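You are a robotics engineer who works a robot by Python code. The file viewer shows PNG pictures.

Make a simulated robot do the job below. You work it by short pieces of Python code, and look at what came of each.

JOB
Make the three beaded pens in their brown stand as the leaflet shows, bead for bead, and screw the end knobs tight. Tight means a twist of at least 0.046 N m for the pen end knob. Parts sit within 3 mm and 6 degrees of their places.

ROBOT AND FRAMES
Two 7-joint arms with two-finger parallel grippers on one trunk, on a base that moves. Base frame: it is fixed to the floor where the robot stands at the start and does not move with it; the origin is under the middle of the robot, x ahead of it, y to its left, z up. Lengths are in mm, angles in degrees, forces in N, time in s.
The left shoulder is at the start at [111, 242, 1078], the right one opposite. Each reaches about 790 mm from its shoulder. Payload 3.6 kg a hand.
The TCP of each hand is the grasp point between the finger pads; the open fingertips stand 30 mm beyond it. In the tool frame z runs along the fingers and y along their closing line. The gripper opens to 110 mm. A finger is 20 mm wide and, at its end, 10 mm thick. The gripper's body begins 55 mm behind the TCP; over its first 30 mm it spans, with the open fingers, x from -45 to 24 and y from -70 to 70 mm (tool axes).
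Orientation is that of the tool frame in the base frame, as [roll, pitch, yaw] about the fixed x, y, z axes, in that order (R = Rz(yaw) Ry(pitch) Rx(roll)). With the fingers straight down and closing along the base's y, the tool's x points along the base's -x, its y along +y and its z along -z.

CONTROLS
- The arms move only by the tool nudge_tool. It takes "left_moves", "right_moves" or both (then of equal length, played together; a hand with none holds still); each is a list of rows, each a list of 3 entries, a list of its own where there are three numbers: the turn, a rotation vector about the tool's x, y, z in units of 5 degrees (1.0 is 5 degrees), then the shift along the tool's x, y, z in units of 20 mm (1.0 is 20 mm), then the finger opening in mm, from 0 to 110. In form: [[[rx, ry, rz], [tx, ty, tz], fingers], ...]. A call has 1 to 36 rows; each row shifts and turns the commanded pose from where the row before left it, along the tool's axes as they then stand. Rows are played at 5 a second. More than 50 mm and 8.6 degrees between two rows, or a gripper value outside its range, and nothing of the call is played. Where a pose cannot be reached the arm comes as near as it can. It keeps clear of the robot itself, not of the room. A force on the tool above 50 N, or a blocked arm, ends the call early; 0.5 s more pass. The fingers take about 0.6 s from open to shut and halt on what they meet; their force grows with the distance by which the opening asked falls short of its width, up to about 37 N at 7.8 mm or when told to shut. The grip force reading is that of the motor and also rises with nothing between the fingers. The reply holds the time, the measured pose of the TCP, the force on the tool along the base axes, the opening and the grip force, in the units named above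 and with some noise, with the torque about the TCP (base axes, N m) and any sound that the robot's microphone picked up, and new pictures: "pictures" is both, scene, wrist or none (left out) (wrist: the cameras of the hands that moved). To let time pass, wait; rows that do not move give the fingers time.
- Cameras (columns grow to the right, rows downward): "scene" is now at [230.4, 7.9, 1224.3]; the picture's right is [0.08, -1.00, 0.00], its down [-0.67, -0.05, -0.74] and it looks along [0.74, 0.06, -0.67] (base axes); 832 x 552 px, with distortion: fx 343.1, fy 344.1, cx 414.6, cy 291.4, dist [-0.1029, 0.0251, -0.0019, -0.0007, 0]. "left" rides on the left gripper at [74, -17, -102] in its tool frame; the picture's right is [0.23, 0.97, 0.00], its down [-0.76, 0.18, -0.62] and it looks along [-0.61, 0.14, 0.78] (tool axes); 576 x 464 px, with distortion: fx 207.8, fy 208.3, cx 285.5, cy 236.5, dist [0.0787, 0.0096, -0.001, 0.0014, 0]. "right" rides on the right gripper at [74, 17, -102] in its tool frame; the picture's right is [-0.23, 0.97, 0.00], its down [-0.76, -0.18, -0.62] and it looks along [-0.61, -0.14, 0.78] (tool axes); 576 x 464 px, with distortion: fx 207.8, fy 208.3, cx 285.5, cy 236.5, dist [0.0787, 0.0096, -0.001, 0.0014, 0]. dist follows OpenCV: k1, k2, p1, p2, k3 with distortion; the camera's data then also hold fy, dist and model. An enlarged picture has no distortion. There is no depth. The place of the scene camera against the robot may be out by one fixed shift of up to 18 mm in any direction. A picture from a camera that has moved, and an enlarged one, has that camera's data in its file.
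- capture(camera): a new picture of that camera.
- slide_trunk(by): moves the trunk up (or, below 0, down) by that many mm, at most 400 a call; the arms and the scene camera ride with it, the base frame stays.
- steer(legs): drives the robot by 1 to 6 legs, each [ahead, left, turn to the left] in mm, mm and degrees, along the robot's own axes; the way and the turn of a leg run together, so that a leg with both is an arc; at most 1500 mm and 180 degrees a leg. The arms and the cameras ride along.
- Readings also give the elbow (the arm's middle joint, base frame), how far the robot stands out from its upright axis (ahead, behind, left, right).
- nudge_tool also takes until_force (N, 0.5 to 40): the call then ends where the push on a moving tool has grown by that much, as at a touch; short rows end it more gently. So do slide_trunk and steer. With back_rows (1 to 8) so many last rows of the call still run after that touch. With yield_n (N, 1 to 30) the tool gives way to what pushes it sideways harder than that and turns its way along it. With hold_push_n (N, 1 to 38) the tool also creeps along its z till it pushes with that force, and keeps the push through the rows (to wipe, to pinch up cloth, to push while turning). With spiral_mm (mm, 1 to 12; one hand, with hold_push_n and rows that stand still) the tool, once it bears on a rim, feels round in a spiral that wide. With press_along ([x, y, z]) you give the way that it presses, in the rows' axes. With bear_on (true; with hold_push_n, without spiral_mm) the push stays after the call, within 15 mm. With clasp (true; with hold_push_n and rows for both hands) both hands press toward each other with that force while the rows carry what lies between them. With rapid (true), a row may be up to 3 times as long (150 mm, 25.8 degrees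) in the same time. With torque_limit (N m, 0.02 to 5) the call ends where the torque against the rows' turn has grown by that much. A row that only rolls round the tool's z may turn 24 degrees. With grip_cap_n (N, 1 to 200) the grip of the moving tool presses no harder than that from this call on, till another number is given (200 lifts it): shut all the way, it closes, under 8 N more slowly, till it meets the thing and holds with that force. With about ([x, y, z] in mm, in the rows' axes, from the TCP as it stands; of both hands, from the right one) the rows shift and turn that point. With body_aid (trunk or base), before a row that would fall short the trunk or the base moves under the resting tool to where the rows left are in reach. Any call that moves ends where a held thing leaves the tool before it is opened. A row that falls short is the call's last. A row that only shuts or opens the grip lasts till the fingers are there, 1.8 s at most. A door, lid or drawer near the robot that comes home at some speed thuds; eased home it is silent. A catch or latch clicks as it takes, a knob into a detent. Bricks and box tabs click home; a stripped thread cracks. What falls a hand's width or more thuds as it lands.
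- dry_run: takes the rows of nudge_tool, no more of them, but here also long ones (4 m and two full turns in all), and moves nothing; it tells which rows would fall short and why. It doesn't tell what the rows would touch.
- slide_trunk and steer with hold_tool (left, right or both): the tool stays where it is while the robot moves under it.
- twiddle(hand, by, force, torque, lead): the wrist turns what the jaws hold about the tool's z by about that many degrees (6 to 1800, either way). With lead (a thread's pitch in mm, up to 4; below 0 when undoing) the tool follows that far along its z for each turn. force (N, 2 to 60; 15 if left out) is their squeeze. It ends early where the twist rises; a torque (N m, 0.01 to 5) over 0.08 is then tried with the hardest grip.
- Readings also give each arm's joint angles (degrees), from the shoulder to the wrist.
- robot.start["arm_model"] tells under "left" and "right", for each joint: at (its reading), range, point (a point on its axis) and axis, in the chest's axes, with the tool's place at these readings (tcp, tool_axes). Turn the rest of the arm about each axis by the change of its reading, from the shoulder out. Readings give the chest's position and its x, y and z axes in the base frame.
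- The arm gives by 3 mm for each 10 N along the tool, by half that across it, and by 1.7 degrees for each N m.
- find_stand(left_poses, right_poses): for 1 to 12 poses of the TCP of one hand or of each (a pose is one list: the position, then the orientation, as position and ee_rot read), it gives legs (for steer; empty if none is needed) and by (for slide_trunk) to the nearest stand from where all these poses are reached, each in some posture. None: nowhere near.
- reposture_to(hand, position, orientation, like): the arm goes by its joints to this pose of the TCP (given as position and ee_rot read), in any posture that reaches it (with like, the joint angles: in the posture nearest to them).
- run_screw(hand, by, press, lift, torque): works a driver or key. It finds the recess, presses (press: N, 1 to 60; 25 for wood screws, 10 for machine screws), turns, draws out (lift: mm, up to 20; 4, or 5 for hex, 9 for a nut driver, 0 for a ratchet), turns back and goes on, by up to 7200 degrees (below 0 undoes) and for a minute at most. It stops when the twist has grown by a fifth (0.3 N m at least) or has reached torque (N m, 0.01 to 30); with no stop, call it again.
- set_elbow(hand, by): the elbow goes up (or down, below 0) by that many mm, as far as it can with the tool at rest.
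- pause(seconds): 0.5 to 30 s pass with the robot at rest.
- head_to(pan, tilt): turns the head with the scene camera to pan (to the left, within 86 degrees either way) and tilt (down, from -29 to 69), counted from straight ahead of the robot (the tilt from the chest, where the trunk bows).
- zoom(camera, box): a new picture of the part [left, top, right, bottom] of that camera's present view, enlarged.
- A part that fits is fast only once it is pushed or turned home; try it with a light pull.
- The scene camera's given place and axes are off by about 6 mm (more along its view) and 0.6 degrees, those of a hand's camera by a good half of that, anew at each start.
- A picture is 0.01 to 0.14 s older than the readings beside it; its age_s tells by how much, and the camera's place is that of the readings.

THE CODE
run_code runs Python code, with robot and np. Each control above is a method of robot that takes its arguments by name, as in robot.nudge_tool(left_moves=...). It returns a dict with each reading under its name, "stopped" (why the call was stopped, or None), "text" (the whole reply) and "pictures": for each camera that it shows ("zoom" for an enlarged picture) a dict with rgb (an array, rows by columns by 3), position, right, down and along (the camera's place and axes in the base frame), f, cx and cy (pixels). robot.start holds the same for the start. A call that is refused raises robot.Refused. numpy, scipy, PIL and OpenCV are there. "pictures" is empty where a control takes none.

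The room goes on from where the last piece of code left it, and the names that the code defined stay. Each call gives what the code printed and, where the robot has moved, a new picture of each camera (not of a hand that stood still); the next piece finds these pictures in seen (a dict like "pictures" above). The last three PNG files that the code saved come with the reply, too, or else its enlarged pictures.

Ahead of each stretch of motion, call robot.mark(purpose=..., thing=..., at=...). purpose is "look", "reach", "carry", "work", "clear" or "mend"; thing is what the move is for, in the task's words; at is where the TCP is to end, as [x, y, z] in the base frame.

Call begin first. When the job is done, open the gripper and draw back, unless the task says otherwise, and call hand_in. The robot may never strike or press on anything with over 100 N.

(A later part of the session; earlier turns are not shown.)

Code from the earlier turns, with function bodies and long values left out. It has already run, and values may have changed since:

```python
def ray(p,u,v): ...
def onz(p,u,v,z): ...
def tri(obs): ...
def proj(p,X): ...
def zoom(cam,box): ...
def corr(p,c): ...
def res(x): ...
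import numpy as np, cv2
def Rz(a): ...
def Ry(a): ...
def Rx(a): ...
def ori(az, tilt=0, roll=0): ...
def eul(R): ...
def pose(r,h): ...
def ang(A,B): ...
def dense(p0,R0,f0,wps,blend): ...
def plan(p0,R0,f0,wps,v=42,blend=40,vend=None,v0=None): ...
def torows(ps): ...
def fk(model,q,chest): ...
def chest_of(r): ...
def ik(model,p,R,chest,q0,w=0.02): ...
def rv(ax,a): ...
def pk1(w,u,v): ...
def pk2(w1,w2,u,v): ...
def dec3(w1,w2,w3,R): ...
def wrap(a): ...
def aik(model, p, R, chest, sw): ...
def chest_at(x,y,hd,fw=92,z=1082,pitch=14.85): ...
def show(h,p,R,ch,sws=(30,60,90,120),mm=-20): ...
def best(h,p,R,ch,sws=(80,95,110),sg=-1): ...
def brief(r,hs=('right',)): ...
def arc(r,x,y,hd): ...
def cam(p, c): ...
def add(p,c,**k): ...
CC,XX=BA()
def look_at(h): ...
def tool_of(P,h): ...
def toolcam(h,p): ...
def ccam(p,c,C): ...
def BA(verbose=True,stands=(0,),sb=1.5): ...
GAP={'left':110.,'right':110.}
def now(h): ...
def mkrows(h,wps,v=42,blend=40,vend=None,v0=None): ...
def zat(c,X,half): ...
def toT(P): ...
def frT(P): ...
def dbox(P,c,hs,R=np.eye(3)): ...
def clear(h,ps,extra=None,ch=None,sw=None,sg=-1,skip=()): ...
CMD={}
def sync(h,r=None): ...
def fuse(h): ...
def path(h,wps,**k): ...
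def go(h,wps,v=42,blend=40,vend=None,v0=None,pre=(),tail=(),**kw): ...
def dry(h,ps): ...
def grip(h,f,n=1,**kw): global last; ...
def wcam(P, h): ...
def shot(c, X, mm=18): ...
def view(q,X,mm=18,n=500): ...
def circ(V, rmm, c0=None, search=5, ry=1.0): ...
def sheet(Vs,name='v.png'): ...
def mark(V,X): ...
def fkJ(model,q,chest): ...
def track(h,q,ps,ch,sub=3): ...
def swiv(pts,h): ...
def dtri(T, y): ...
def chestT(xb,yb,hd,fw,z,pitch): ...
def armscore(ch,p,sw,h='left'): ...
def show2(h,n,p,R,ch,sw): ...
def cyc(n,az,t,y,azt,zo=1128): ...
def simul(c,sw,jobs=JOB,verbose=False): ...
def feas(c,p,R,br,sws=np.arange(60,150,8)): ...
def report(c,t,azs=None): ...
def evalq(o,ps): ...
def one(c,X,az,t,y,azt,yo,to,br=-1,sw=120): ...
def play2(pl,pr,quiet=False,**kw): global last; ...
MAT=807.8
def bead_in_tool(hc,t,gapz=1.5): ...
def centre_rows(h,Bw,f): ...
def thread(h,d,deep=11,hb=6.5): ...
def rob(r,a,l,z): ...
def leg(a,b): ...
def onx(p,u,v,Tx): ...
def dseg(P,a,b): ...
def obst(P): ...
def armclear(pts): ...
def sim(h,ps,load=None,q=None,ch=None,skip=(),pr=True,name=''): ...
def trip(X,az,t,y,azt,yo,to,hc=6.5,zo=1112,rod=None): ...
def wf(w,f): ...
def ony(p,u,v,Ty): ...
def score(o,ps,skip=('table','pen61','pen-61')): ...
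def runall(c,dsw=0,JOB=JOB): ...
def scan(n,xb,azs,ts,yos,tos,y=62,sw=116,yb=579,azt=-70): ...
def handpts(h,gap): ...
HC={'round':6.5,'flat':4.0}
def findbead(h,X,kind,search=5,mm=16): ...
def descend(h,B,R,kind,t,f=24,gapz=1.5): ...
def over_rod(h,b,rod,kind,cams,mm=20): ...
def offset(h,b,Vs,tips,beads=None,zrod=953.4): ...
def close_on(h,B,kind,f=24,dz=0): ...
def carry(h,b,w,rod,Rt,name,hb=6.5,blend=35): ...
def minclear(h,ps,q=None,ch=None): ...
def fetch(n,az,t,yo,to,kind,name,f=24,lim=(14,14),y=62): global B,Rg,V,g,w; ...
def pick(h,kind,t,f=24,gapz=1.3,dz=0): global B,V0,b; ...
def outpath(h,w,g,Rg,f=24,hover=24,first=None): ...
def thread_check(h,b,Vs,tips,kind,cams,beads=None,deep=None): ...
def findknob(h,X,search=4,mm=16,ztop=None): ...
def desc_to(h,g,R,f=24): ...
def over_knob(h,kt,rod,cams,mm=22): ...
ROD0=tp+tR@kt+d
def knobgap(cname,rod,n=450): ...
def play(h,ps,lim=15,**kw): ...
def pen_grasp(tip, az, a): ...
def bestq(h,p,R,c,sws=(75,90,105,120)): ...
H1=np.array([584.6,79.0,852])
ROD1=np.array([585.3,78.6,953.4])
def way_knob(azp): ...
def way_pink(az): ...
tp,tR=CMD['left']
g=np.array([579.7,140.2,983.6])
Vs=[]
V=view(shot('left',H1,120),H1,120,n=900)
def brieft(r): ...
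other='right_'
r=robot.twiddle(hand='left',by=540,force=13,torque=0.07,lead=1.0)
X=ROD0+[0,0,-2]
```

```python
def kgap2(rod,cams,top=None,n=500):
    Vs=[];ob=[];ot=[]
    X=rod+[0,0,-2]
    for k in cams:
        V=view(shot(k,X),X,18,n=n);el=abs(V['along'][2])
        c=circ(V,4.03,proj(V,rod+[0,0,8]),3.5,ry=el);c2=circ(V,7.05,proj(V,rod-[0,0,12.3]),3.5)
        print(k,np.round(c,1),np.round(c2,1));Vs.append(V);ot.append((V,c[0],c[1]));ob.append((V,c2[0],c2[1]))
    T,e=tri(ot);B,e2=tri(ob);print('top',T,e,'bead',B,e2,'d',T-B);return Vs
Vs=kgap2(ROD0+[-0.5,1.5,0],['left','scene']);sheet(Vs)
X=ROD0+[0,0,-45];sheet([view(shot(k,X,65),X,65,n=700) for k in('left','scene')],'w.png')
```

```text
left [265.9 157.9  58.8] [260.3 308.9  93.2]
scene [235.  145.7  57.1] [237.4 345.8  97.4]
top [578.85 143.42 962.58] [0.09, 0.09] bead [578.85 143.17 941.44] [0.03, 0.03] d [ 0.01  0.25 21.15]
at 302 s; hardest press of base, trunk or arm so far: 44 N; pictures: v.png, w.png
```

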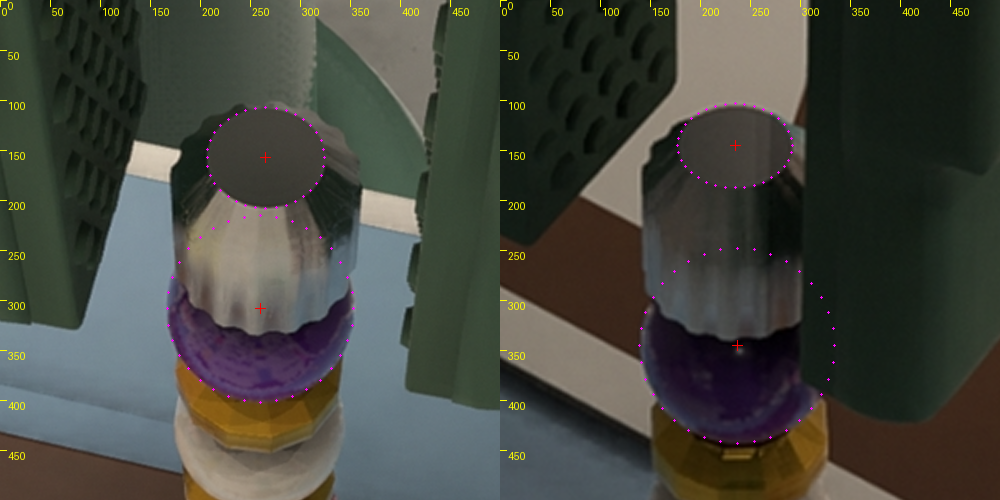

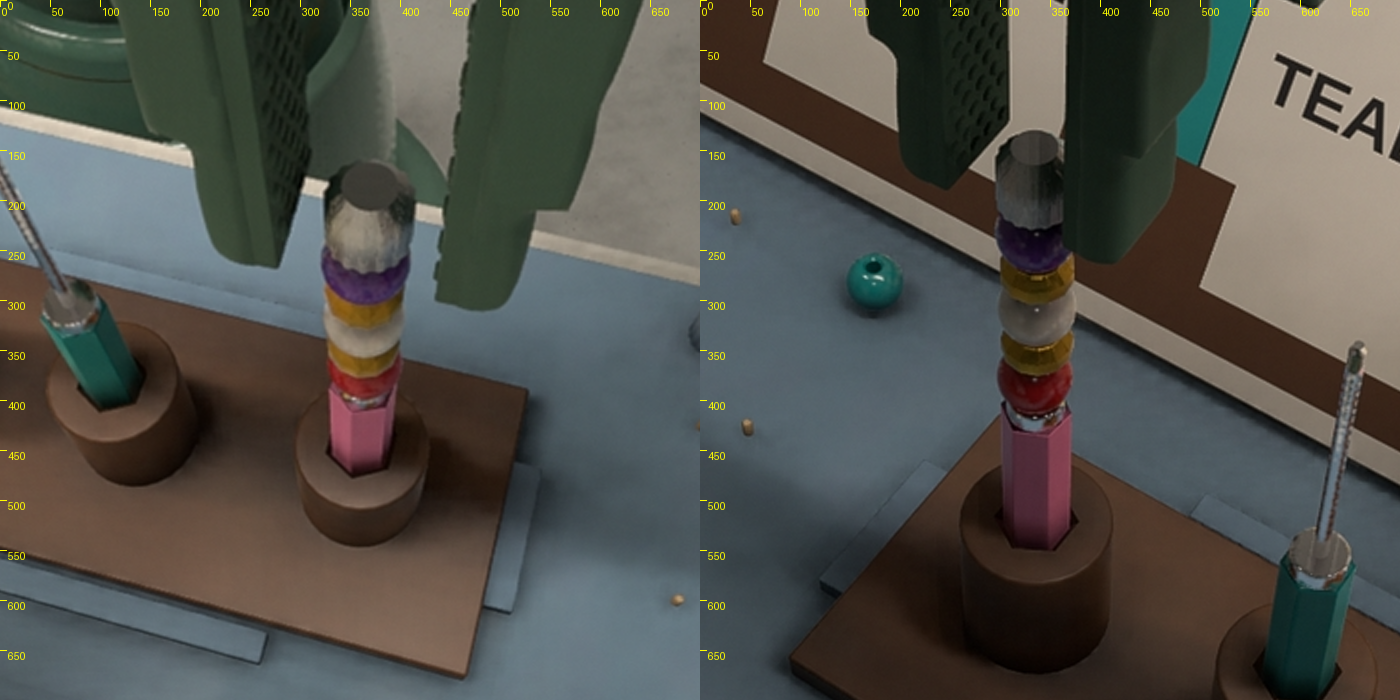

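```python
def meanT(h,n=30):
    T=[];F=[];P=[]
    for i in range(n):
        r=robot.capture(camera=h);T.append(r[h+'_wrist_torque']);F.append(r[h+'_force']);P.append(r[h+'_position'])
    T=np.array(T);print('T',T.mean(0).round(4),'sd',T.std(0).round(3),'F',np.mean(F,0).round(2),'P',np.mean(P,0).round(2));return T.mean(0)
r=robot.capture(camera='left');print(list(r.keys()))
T0=meanT('left')
print(CMD['left'])
```

```text
['stopped', 'text', 'taken', 'pictures']
Traceback (most recent call last):
  File "code135", line 7, in <module>
    T0=meanT('left')
  File "code135", line 4, in meanT
    r=robot.capture(camera=h);T.append(r[h+'_wrist_torque']);F.append(r[h+'_force']);P.append(r[h+'_position'])
                                       ~^^^^^^^^^^^^^^^^^^^
KeyError: 'left_wrist_torque'
at 302 s; hardest press of base, trunk or arm so far: 44 N; pictures: none, as the robot has not moved
```

```python
def meanT(h,n=8):
    T=[];F=[];P=[]
    for i in range(n):
        r=robot.pause(seconds=0.5);T.append(r[h+'_wrist_torque']);F.append(r[h+'_mean force']);P.append(r[h+'_position'])
    T=np.array(T);print('T',np.array2string(T.mean(0),precision=3),'Tz',T[:,2],'F',np.mean(F,0).round(2),'P',np.mean(P,0).round(2));return T.mean(0)
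rows=[[[0,0,0],[0,0,0],0]]
r=robot.nudge_tool(left_moves=rows,grip_cap_n=18);other='right_';brieft(r)
rows=[[[0,0,1.2],[0,0,0.0005],0]]*11
r=robot.nudge_tool(left_moves=rows,torque_limit=0.07);brieft(r);print(r['stopped'])
last=r;GAP['left']=0;sync('left',r)
```

```text
clock: 303.2
left_position: [579.8, 144.1, 982.8]
left_ee_rot: [-179.6, -0.3, 6.5]
left_force: [-0.1, -0.2, -0.7]
left_mean force: [0.18, -0.14, 0.04]
left_wrist_torque: [-0.03, 0.02, -0.02]
left_finger_gap: 12.3
left_grip_force: 18.8
left_joint angles: [115.1, 16.0, -85.6, 99.2, 140.3, -117.8, -84.6]
left_elbow: [369.6, 340.2, 1141.2]
left joints allow a turn about the tool's z of: [120.0, -300.0]
hardest press of base, trunk or arm so far: 44 N
stops so far: 2
clock: 306.3
left_position: [579.3, 143.7, 983.4]
left_ee_rot: [-179.8, 0.4, -53.0]
left_force: [-0.6, -0.9, -0.6]
left_wrist_torque: [0.0, -0.03, 0.05]
left_finger_gap: 12.2
left_grip_force: 18.2
left_joint angles: [105.4, 14.2, -74.1, 99.0, 143.4, -134.8, -132.3]
left_elbow: [379.3, 334.2, 1093.4]
left joints allow a turn about the tool's z of: [60.0, -360.0]
hardest press of base, trunk or arm so far: 44 N
stops so far: 2
stopped in row 11 (left hand): the torque grew by the amount asked; the commanded pose is now the measured one
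stopped in row 11 (left hand): the torque grew by the amount asked; the commanded pose is now the measured one
at 306 s; hardest press of base, trunk or arm so far: 44 N; pictures: scene, left
```

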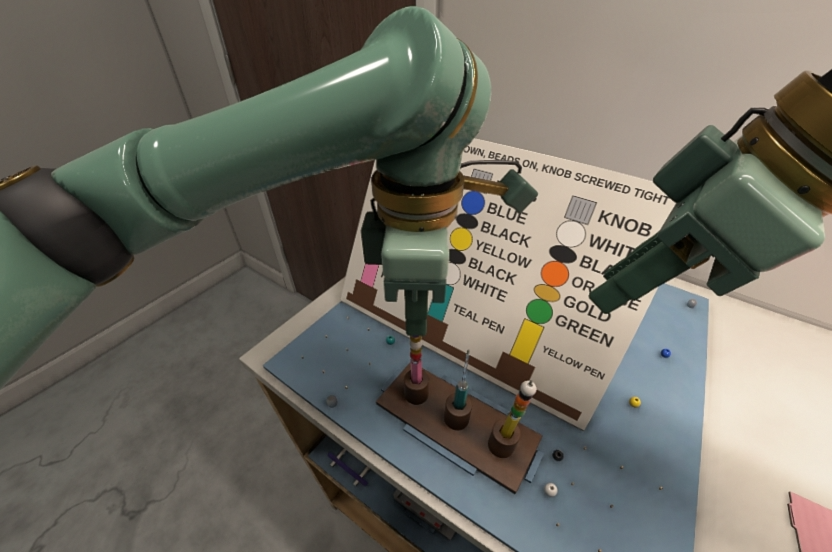

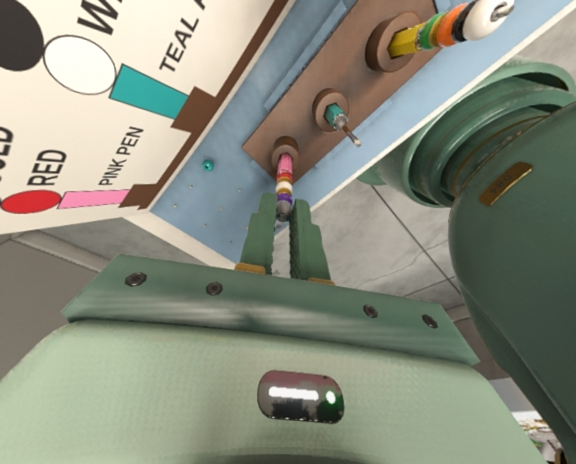

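```python
Tm=meanT('left',8)
Vs=[view(shot(k,ROD0+[0,1.5,-2]),ROD0+[0,1.5,-2],18) for k in('left','right')]
X=np.r_[ROD0[:2],860];Vs+=[view(shot('scene',X),X,22)]
sheet(Vs)
```

```text
T [-0.004 -0.016  0.055] Tz [0.09 0.06 0.07 0.02 0.05 0.04 0.07 0.04] F [ 0.23 -0.5   0.06] P [579.3  143.73 983.61]
at 310 s; hardest press of base, trunk or arm so far: 44 N; pictures: scene, v.png
```

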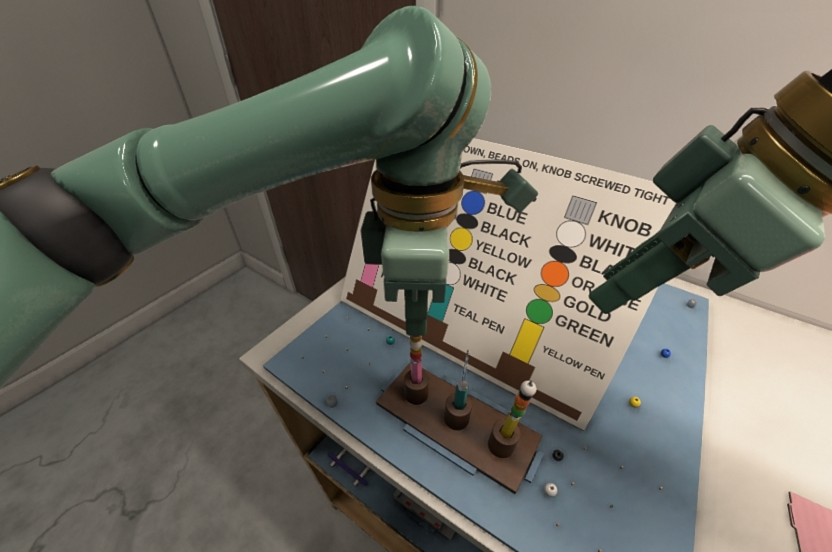

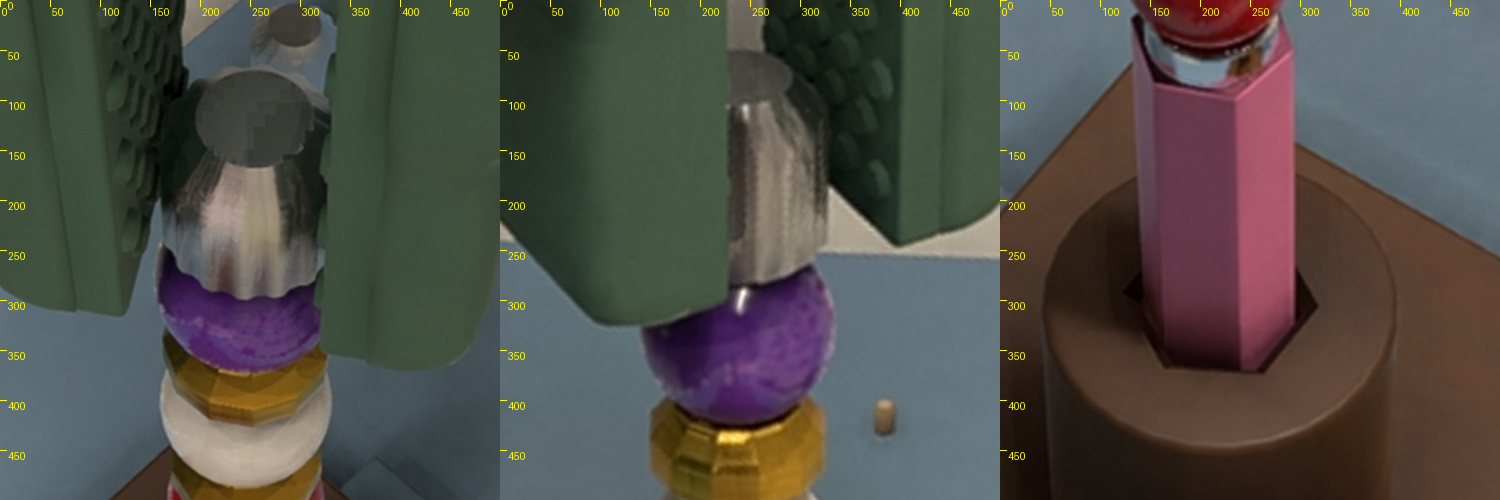

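```python
rows=[[[0,0,0.5],[0,0,0],0]]*5
r=robot.nudge_tool(left_moves=rows,torque_limit=0.03);brieft(r)
last=r;sync('left',r)
Tm=meanT('left',6)
```

```text
clock: 311.2
left_position: [580.9, 142.2, 984.2]
left_ee_rot: [180.0, 0.5, -54.8]
left_force: [-0.3, -1.1, 1.9]
left_wrist_torque: [-0.01, 0.01, 0.07]
left_finger_gap: 12.2
left_grip_force: 17.6
left_joint angles: [105.1, 14.0, -73.8, 98.6, 143.6, -135.4, -133.9]
left_elbow: [379.6, 337.0, 1092.8]
left joints allow a turn about the tool's z of: [60.0, -360.0]
hardest press of base, trunk or arm so far: 44 N
stops so far: 2
stopped in row 3 (left hand): the torque grew by the amount asked; the commanded pose is now the measured one
T [-0.023  0.033  0.057] Tz [0.06 0.06 0.04 0.07 0.06 0.05] F [-0.46 -0.88  0.78] P [580.9 142.2 984. ]
at 314 s; hardest press of base, trunk or arm so far: 44 N; pictures: scene
```

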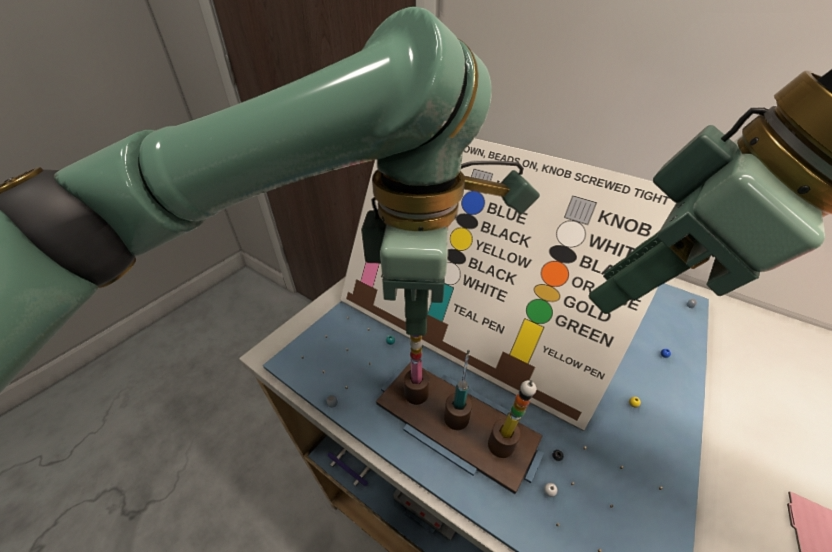

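```python
rows=[[[0,0,0.5],[0,0,0],0]]*4
r=robot.nudge_tool(left_moves=rows,torque_limit=0.05);brieft(r)
last=r;sync('left',r)
Tm=meanT('left',6)
```

```text
clock: 315.7
left_position: [580.8, 141.9, 984.2]
left_ee_rot: [179.9, 0.2, -64.6]
left_force: [0.5, -0.1, 1.2]
left_wrist_torque: [0.0, -0.04, 0.09]
left_finger_gap: 12.2
left_grip_force: 18.4
left_joint angles: [103.5, 13.7, -71.8, 98.8, 144.4, -138.3, -141.5]
left_elbow: [384.1, 333.3, 1087.0]
left joints allow a turn about the tool's z of: [50.0, -360.0]
hardest press of base, trunk or arm so far: 44 N
stops so far: 2
T [-0.013 -0.045  0.085] Tz [0.1  0.09 0.08 0.08 0.08 0.08] F [ 0.36 -0.78  0.11] P [580.7 141.9 984.3]
at 319 s; hardest press of base, trunk or arm so far: 44 N; pictures: scene, left
```

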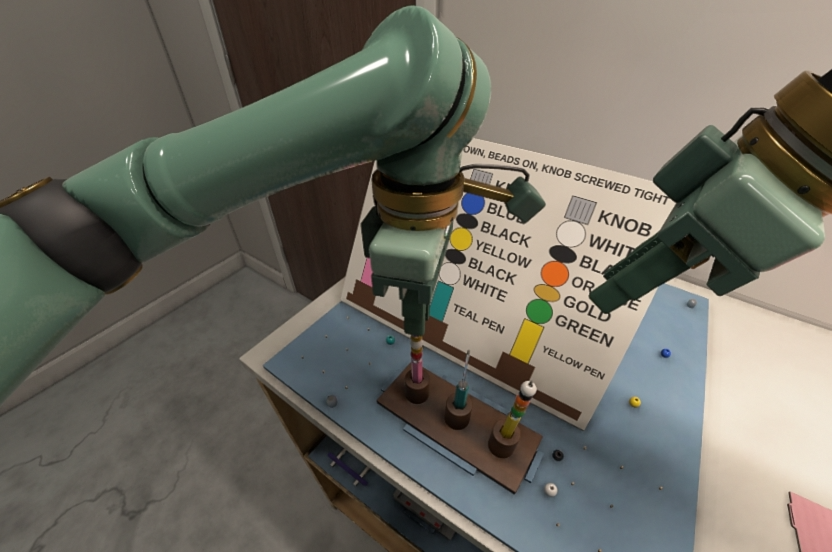

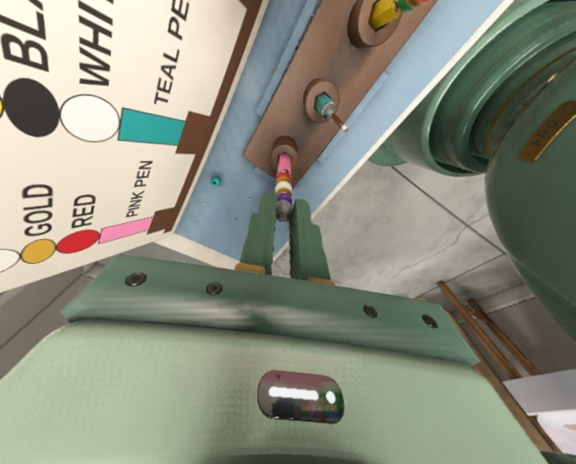

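```python
import types
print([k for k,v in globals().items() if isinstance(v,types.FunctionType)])
def vis(h,p,R,X,C):
    # smallest distance of the sight line from the hand's body, wrist and camera (tool frame)
    s=np.linspace(15,260,120)[:,None];u=(C-X)/np.linalg.norm(C-X);P=(X+s*u-p)@R
    def box(lo,hi):
        d=np.maximum(np.array(lo)-P,P-np.array(hi));return np.where(d.max(1)<0,d.max(1),np.linalg.norm(np.maximum(d,0),axis=1)).min()
    cy=-17 if h=='left' else 17
    return round(min(box([-45,-62,-125],[24,62,-55]),box([-42,-42,-260],[42,42,-125])),1),round(box([52,cy-18,-135],[100,cy+18,-95]),1)
SC=shot('scene',ROD1)['position']
for t in(0,8,12,18,25):
    out=[]
    for az in(-10,0,25,45,55,65,90,115):
        R=ori(az,t);bb=bead_in_tool(6.5,max(t,1),1.3);Bw=ROD1+[0,0,18];p=Bw-R@bb
        out.append((az,min(vis('right',p,R,Bw,SC)),min(vis('right',p,R,ROD1,SC))))
    print(t,[(a,float(x),float(y)) for a,x,y in out])
Vs=[]
for k in('scene','right','left'):
    V=view(shot(k,ROD1),ROD1,14,n=400);mark(V,ROD1);Vs.append(V)
sheet(Vs)
```

```text
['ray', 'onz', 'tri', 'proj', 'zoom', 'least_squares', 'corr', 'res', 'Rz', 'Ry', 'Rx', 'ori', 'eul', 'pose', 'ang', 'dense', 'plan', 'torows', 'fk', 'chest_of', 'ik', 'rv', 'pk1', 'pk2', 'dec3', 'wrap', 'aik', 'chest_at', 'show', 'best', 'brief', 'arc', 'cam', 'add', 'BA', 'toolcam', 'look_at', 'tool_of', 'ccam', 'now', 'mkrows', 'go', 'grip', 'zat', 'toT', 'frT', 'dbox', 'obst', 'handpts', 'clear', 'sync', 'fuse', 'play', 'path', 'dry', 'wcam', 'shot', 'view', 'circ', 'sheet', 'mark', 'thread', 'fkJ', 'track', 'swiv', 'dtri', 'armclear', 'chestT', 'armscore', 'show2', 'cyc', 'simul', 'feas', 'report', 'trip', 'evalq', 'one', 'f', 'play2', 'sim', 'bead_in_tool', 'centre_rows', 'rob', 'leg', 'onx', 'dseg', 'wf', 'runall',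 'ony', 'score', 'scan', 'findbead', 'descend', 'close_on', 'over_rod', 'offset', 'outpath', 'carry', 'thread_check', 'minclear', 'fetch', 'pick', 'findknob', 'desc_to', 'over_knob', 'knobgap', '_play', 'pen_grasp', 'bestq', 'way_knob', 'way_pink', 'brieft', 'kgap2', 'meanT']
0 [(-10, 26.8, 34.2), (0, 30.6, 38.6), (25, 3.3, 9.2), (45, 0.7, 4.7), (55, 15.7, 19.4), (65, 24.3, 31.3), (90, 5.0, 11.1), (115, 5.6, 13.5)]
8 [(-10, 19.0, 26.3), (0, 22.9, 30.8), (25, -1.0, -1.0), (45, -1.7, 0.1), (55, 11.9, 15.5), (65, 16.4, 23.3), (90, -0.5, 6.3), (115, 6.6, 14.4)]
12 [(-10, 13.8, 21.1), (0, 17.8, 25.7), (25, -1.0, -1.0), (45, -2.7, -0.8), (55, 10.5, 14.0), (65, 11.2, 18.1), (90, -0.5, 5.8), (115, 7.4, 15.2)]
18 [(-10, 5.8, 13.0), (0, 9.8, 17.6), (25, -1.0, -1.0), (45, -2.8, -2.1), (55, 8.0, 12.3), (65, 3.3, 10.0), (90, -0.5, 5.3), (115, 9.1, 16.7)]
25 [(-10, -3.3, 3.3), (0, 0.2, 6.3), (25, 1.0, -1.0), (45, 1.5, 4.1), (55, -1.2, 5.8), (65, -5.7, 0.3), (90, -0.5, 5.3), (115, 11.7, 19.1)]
at 319 s; hardest press of base, trunk or arm so far: 44 N; pictures: v.png
```

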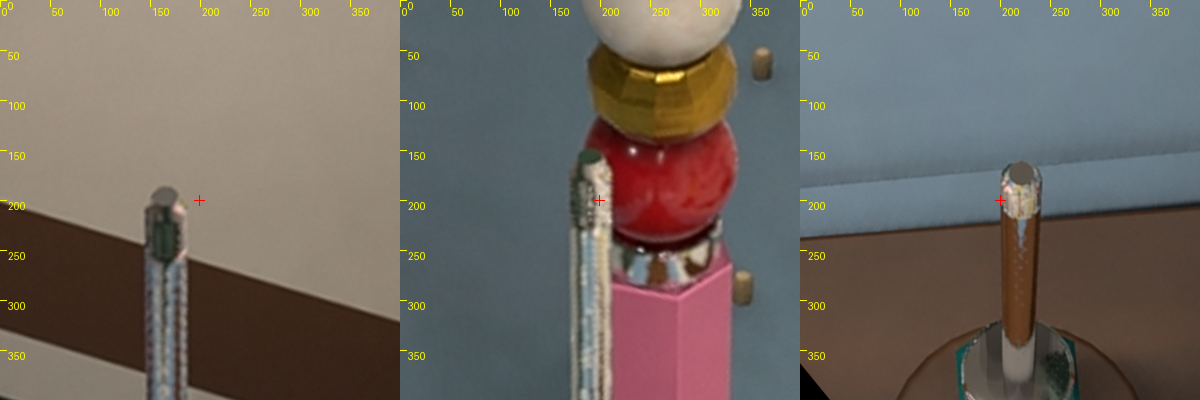

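```python
Xr,e=tri([(Vs[0],165,195),(Vs[1],190,157),(Vs[2],221,173)]);print(Xr,e)
ROD1=np.r_[Xr[:2],953.4]
tp,tR=CMD['left'];K0=np.r_[500.3,223.7,MAT+32];Rk=ori(-45,0)
wl=[(tp+[0,0,32],ori(-240,0),24),(np.array([535,188,1010.]),ori(-175,0),24),(K0+[0,0,110],ori(-105,0),24),(K0+[0,0,45],ori(-50,0),24),(K0+[0,0,26],Rk,24)]
pl=[(tp,tR,0),(tp,tR,24)]+plan(tp,tR,24,wl,blend=20)[1:]
sim('left',pl+[(K0,Rk,24)])
o=track('left',last['left_joint angles'],pl,chest_of(last),sub=1);print([np.round(x[0]) for x in o[::6]])
B,V=findbead('scene',XX['white'],'round');print(B)
Rg=ori(78,12);g=B-Rg@bead_in_tool(HC['round'],12,1.3)
rp,rR=CMD['right']
wr=[(np.array([600,-72,985.]),ori(82,18),24),(g+[0,-4,60],Rg,24),(g+[0,0,24],Rg,24)]
pr=path('right',wr,blend=35);sim('right',pr+[(g,Rg,24)])
Rt=ori(55,12);b=bead_in_tool(HC['round'],12,1.3);th=ROD1+[0,0,18]-Rt@b
q=track('right',last['right_joint angles'],pr,chest_of(last))[-1][0]
p2=plan(g,Rg,0,[(g+[-3,-6,120],ori(76,12),0),(np.array([556,-10,1025.]),ori(65,12),0),(th+[0,0,16],Rt,0),(th,Rt,0),(th-[0,0,29],Rt,24)],blend=35)
sim('right',p2,[b+[0,0,7]],q=q)
print(len(pl),len(pr))
```

```text
[583.91  80.42 955.19] [0.45, 0.51, 0.33]
 left 30 rows; arm {} err 0.0 sw 112 [121, 33, -119, 117, 116, -78, 23] {'hand-table': (2.0, 29), 'hand-pen61': (5.0, 0)}
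[array([ 104.,   14.,  -72.,   99.,  145., -138., -142.]), array([ 115.,   22.,  -80.,  103.,  147., -127., -112.]), array([ 122.,   30.,  -90.,  110.,  144., -113.,  -76.]), array([ 125.,   36., -101.,  116.,  137., -101.,  -39.]), array([ 126.,   35., -112.,  118.,  127.,  -87.,    3.])]
bead [576.82 -50.99 814.3 ] moved [-0.52  0.03] r 7.16
[576.82 -50.99 814.3 ]
 right 9 rows; arm {} err 12.5 sw 98 [107, 46, -106, 142, 96, -87, 82] {'hand-table': (1.3, 8), 'hand-pen-61': (26.2, 7), 'hand-stand': (33.9, 8)}
 right 10 rows; arm {} err 7.6 sw 112 [131, 22, -102, 119, 125, -88, 100] {'load-pen0': (-4.9, 9), 'hand-pen0': (-0.2, 8), 'load-table': (17.9, 0), 'hand-table': (19.5, 0), 'hand-pen-61': (27.2, 0), 'hand-pen61': (28.7, 9), 'hand-stand': (35.0, 0), 'load-pen-61': (37.4, 5)}
30 9
at 319 s; hardest press of base, trunk or arm so far: 44 N; pictures: 848_zoom.png
```

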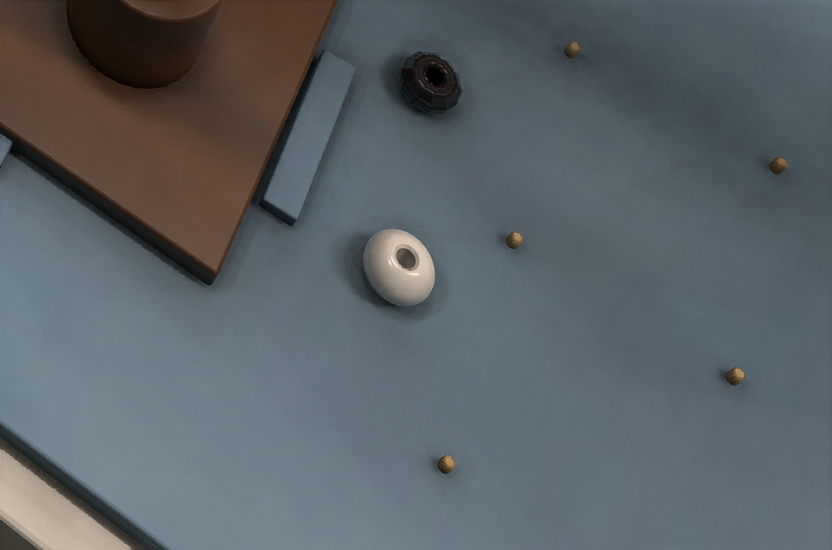

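```python
ch=chest_of(last);XX['white']=B.copy();Bk,_=findbead('scene',XX['black'],'flat');XX['black']=Bk
for name,kind,gz,azs in(('white','round',1.3,(60,70,80,95)),('black','flat',0.7,(95,105,118))):
  for az in azs:
    for t in(0,5,9,14):
        R=ori(az,t);g=XX[name]-R@bead_in_tool(HC[kind],t,gz)
        ps=[(rp,rR,24)]+plan(rp,rR,24,[(g+[0,0,170],R,24),(g+[0,0,120],R,24),(g+[0,0,60],R,24),(g,R,24)],v=20)[1:]
        o=track('right',last['right_joint angles'],ps,ch,sub=1);c=clear('right',ps,None,skip=('table',))
        print(name,az,t,'j4max %.0f err %.1f'%(max(x[0][3] for x in o),max(x[2] for x in o)),{k:round(v[0]) for k,v in c.items() if v[0]<45})
```

```text
bead [620.29 -41.73 811.8 ] moved [-0.15 -0.02] r 6.57
white 60 0 j4max 138 err 0.0 {'hand-pen-61': 10, 'wrist-pen-61': 15, 'hand-stand': 31}
white 60 5 j4max 142 err 0.0 {'hand-pen-61': 13, 'wrist-pen-61': 24, 'hand-stand': 29}
white 60 9 j4max 144 err 1.8 {'hand-pen-61': 17, 'hand-stand': 28, 'wrist-pen-61': 34}
white 60 14 j4max 142 err 15.3 {'hand-pen-61': 24, 'hand-stand': 28}
white 70 0 j4max 138 err 0.0 {'wrist-pen-61': 15, 'hand-pen-61': 15, 'hand-stand': 36}
white 70 5 j4max 141 err 0.0 {'hand-pen-61': 19, 'wrist-pen-61': 25, 'hand-stand': 32}
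white 70 9 j4max 144 err 1.5 {'hand-pen-61': 24, 'hand-stand': 32, 'wrist-pen-61': 35}
white 70 14 j4max 142 err 14.9 {'hand-pen-61': 31, 'hand-stand': 31}
white 80 0 j4max 138 err 0.0 {'hand-pen-61': 12, 'wrist-pen-61': 15, 'hand-stand': 39}
white 80 5 j4max 141 err 0.0 {'hand-pen-61': 16, 'wrist-pen-61': 25, 'hand-stand': 35}
white 80 9 j4max 144 err 0.4 {'hand-pen-61': 22, 'hand-stand': 35, 'wrist-pen-61': 35}
white 80 14 j4max 144 err 9.7 {'hand-pen-61': 29, 'hand-stand': 34}
white 95 0 j4max 138 err 0.0 {'hand-pen-61': 14, 'wrist-pen-61': 15, 'hand-stand': 40}
white 95 5 j4max 141 err 0.0 {'hand-pen-61': 18, 'wrist-pen-61': 25, 'hand-stand': 37}
white 95 9 j4max 143 err 0.0 {'hand-pen-61': 23, 'wrist-pen-61': 35, 'hand-stand': 36}
white 95 14 j4max 144 err 5.7 {'hand-pen-61': 29, 'hand-stand': 36}
black 95 0 j4max 131 err 0.0 {'hand-pen-61': 5, 'wrist-pen-61': 12, 'hand-leaf': 21, 'hand-stand': 35, 'hand-rib': 44}
black 95 5 j4max 133 err 0.0 {'hand-pen-61': 7, 'wrist-pen-61': 20, 'hand-leaf': 20, 'hand-stand': 29}
black 95 9 j4max 135 err 0.0 {'hand-pen-61': 13, 'hand-leaf': 21, 'hand-stand': 29, 'wrist-pen-61': 30}
black 95 14 j4max 138 err 0.0 {'hand-leaf': 20, 'hand-pen-61': 20, 'hand-stand': 28, 'wrist-pen-61': 42}
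black 105 0 j4max 131 err 0.0 {'wrist-pen-61': 12, 'hand-pen-61': 13, 'hand-leaf': 18, 'hand-stand': 37, 'hand-rib': 39}
black 105 5 j4max 133 err 0.0 {'hand-pen-61': 14, 'hand-leaf': 16, 'wrist-pen-61': 20, 'hand-stand': 31, 'hand-rib': 40}
black 105 9 j4max 135 err 0.0 {'hand-leaf': 15, 'hand-pen-61': 18, 'wrist-pen-61': 30, 'hand-stand': 31, 'hand-rib': 44}
black 105 14 j4max 137 err 0.0 {'hand-leaf': 13, 'hand-pen-61': 25, 'hand-stand': 31, 'wrist-pen-61': 43}
black 118 0 j4max 131 err 0.0 {'hand-pen-61': 9, 'wrist-pen-61': 12, 'hand-leaf': 17, 'hand-stand': 36, 'hand-rib': 41}
black 118 5 j4max 132 err 0.0 {'hand-pen-61': 11, 'hand-leaf': 15, 'wrist-pen-61': 20, 'hand-stand': 30, 'hand-rib': 42}
black 118 9 j4max 133 err 0.0 {'hand-leaf': 13, 'hand-pen-61': 16, 'hand-stand': 29, 'wrist-pen-61': 30, 'hand-rib': 43}
black 118 14 j4max 135 err 0.0 {'hand-leaf': 9, 'hand-pen-61': 24, 'hand-stand': 29, 'wrist-pen-61': 43, 'hand-rib': 44}
at 319 s; hardest press of base, trunk or arm so far: 44 N; pictures: 850_zoom.png
```

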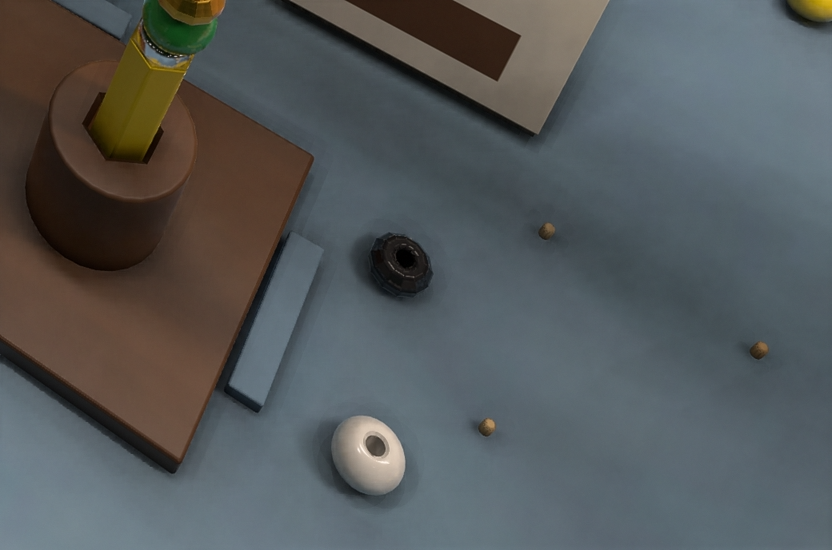

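```python
B=XX['white'].copy();Rg=ori(72,8);g=B-Rg@bead_in_tool(HC['round'],8,1.3)
wr=[(np.array([600,-58,1000.]),ori(76,10),24),(g+[6,-2,90],ori(72,7),24),(g+[0,0,50],Rg,24),(g+[0,0,24],Rg,24)]
pr=path('right',wr,blend=35,v=30);sim('right',pr+[(g,Rg,24)]);print(len(pr))
pl[2:]=[(p,R,24) for p,R,f in pl[2:]]
print([np.round(p[0]) for p in pl[:7]])
robot.mark(purpose='reach',thing='white bead (right hand) and end knob (left hand)',at=g.tolist())
r=play2(pl,pr)
B,V=findbead('right',B,'round');K1,V2=findknob('left',K0);sheet([V,V2])
```

```text
right 10 rows; arm {} err 0.0 sw 94 [103, 44, -102, 142, 101, -95, 92] {'hand-table': (1.3, 9), 'hand-pen-61': (22.1, 7), 'wrist-pen-61': (32.4, 9), 'hand-stand': (32.5, 7)}
10
[array([580., 143., 983.]), array([580., 143., 983.]), array([ 580.,  143., 1001.]), array([ 578.,  145., 1015.]), array([ 572.,  151., 1014.]), array([ 567.,  156., 1014.]), array([ 561.,  161., 1013.])]
left cmd [500.38 223.61 865.56] err [ 0.33 -0.07 -0.97] [-0.  -0.3  0. ]
right cmd [576.2  -51.28 864.51] err [-1.18 -0.24  0.33] [-1.19 -0.5   0.9 ]
t=324.9 stop=None
 left p=[500.3, 223.4, 865.8] rot=[179.9, -0.2, 134.8] F=[-0.1, -0.2, 0.3] T=[0.03, 0.03, -0.01] gap=24.1 gf=0.0
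   q=[123.6, 33.0, -116.9, 117.7, 120.3, -81.3, 22.9] E=[288.4, 391.1, 1159.2]
 right p=[575.6, -51.6, 865.1] rot=[179.9, 7.7, -108.0] F=[0.2, -0.2, 0.6] T=[0.0, 0.03, 0.01] gap=24.4 gf=0.0
   q=[107.6, 44.8, -100.4, 143.4, 106.6, -95.5, 91.3] E=[741.1, -309.3, 1086.8]
bead [576.88 -50.34 814.3 ] moved [0.06 0.65] r 7.19
knob top [499.91 222.38 821.8 ] moved [-0.39 -1.32] r 4.15
at 325 s; hardest press of base, trunk or arm so far: 44 N; pictures: scene, right, left, v.png
```

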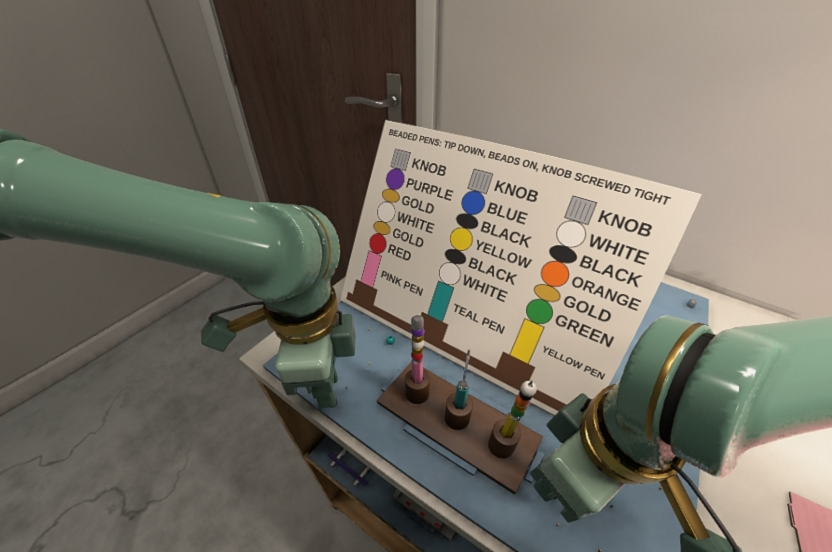

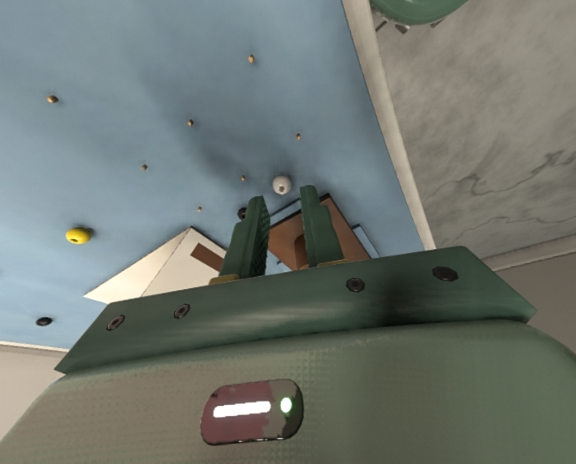

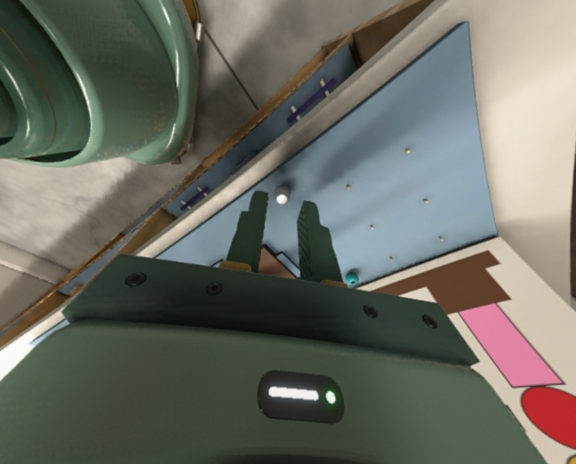

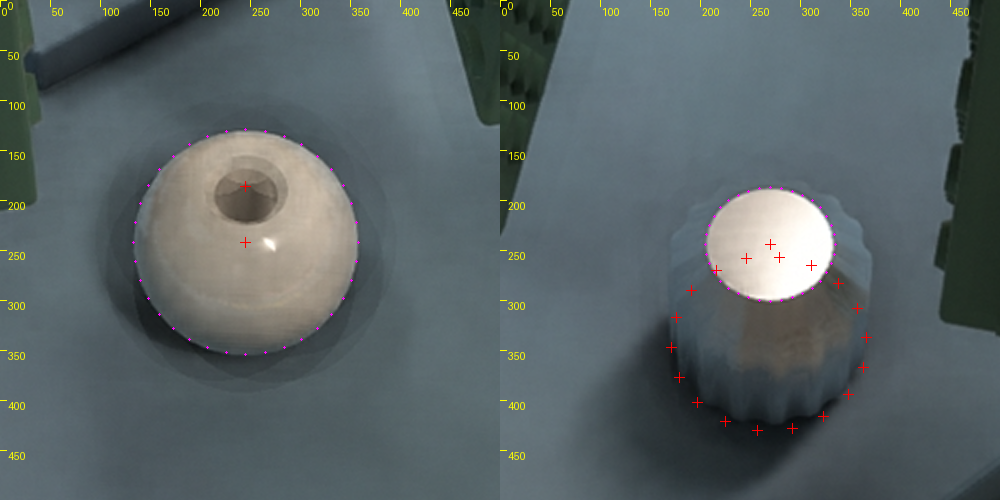

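```python
q=wcam(seen['right'],'right') if 0 else None
X=B+[22,-16,-4];V=view(shot('right',(B+X)/2,40),(B+X)/2,40,n=700);sheet([V]);Vp=V
tp,tR=CMD['right']
for sy in(-1,1):
    for c in[(-10,12),(10,12),(10,22),(-10,22)]:
        mark(V,g+tR@[c[0],sy*c[1],30])
sheet([V])
```

```text
at 325 s; hardest press of base, trunk or arm so far: 44 N; pictures: v.png
```

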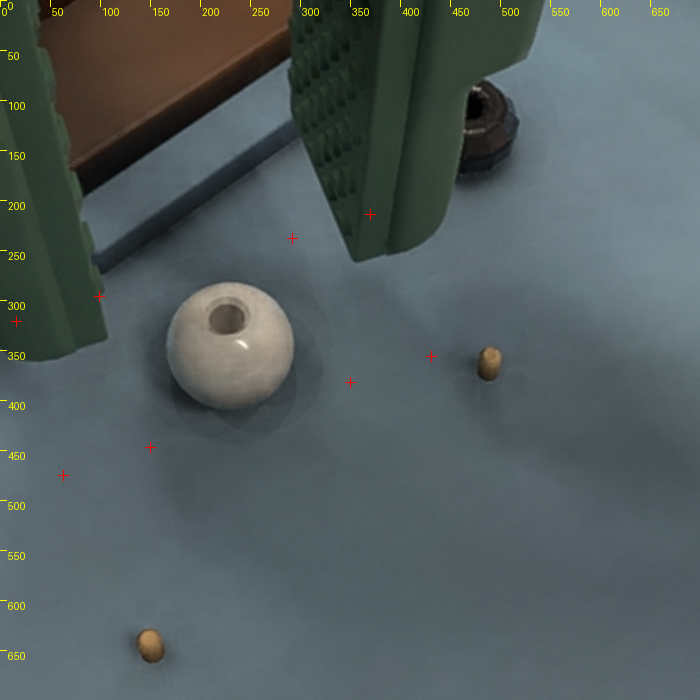

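```python
h='right'
pick(h,'round',8,f=22)
tp,tR=CMD[h];Rt=ori(57,8)
w=[(np.array([575,25,1030.]),ori(62,8)),(tp+[2,0,165],ori(70,8)),(tp+[2,-1,60],Rg)]
th=ROD1+[0,0,18]-Rt@b
ps=path(h,wf(w[::-1],0)+[(th+[0,0,16],Rt,0),(th,Rt,0)],vend=6,blend=35);sim(h,ps,[b+[0,0,7]])
carry(h,b,w,ROD1,Rt,'white bead')
Vs=over_rod(h,b,ROD1,'round',('right','scene'));sheet(Vs)
```

```text
t=327.0 stop=stopped in row 6 (right hand): the force on the tool changed by as much as was asked; the commanded pose now lies on the row's line, as far along as the tool got
 right p=[575.6, -52.9, 840.4] rot=[-179.7, 8.1, -107.8] F=[1.0, 0.3, 2.2] T=[0.02, 0.03, 0.02] gap=22.7 gf=0.0
   q=[103.4, 44.5, -102.3, 142.7, 100.1, -94.7, 91.5] E=[745.1, -303.5, 1072.5]
  cmd [575.68 -52.09 840.08] err None
bead [576.51 -52.28 814.3 ] moved [-0.37 -1.94] r 7.24
off [ 3.58 -0.78 25.53] gap 14.1 gf 14.4 F [-0.1, 0.8, 1.8]
bead [576.62 -51.89 814.3 ] moved [0.12 0.39] r 7.15
in tool [ 3.62  0.   25.65]
 right 10 rows; arm {} err 0.0 sw 106 [129, 22, -95, 113, 135, -98, 98] {'load-pen0': (9.5, 9), 'hand-pen0': (11.2, 9), 'load-table': (17.6, 0), 'hand-table': (19.3, 0), 'hand-pen-61': (23.3, 0), 'hand-stand': (35.0, 0), 'load-pen-61': (35.4, 5), 'wrist-pen-61': (38.5, 0), 'hand-pen61': (39.2, 9)}
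 right 10 rows; arm {} err 0.0 sw 106 [129, 22, -95, 113, 135, -98, 98] {'load-pen0': (9.5, 9), 'hand-pen0': (11.2, 9), 'load-table': (17.6, 0), 'hand-table': (19.3, 0), 'hand-pen-61': (23.3, 0), 'hand-stand': (35.0, 0), 'load-pen-61': (35.4, 5), 'wrist-pen-61': (38.5, 0), 'hand-pen61': (39.2, 9)}
t=330.4 stop=None
 right p=[584.8, 82.2, 997.0] rot=[-179.9, 7.9, -123.1] F=[-0.3, 0.6, 0.7] T=[-0.02, -0.01, 0.01] gap=14.1 gf=13.7
   q=[128.9, 22.0, -95.5, 113.3, 134.8, -98.3, 97.9] E=[711.2, -193.7, 1200.3]
  cmd [584.26  81.06 997.29] err (array([1.19, 2.01, 0.25]), array([ 0.88,  1.77, -0.3 ]), array([-0.1 , -0.07,  0.08]))
right bead px [248.66 180.56  92.58]
scene bead px [250.38 161.13  88.97]
at 330 s; hardest press of base, trunk or arm so far: 44 N; pictures: scene, right, v.png
```

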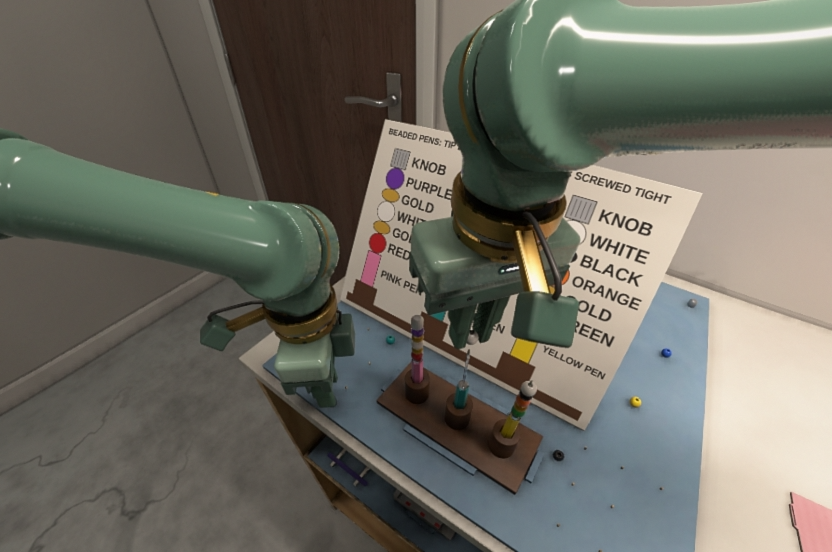

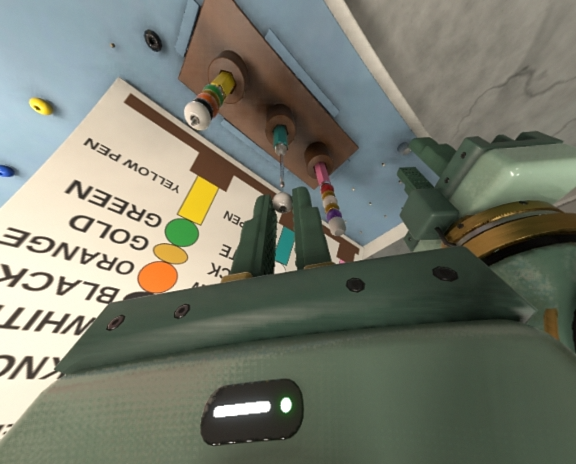

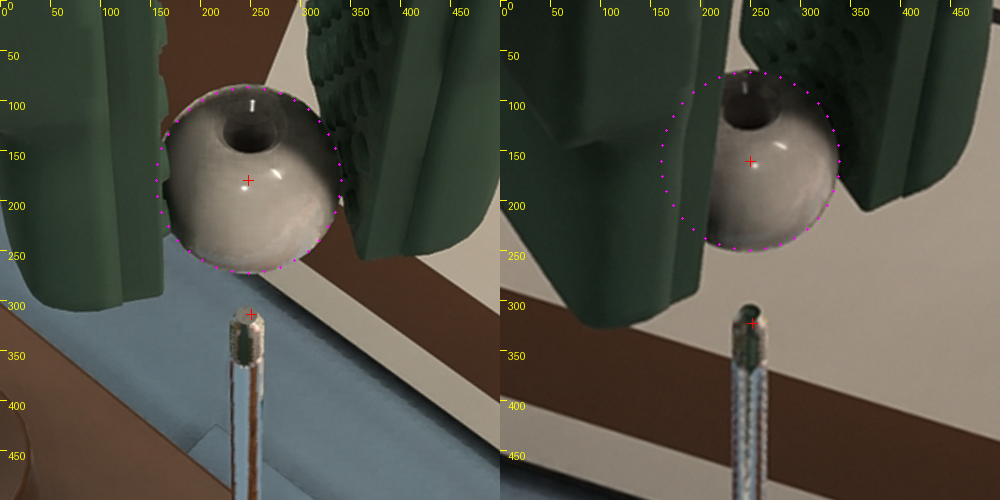

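```python
rod=thread_check(h,b,Vs,[(248,315),(250,312)],'round',('right','scene'))
```

```text
d [ -0.18  -0.07 -18.54] res [-0.01 -0.03  0.02  0.02] hand only [ -0.43  -0.35 -17.99] rod [584.09  80.96 952.85]
t=332.6 stop=None
 right p=[584.8, 80.7, 968.3] rot=[-179.9, 7.9, -123.1] F=[0.4, 1.2, 0.1] T=[0.01, -0.01, -0.04] gap=14.1 gf=13.8
   q=[125.6, 21.8, -97.2, 115.0, 129.5, -95.9, 98.8] E=[713.7, -190.1, 1185.0]
  cmd [584.33  80.98 967.74] err (array([ 1.2 ,  0.25, -0.69]), array([ 0.71, -0.29,  0.54]), array([-0.07,  0.03, -0.02]))
at 333 s; hardest press of base, trunk or arm so far: 44 N; pictures: scene, right, v.png
```

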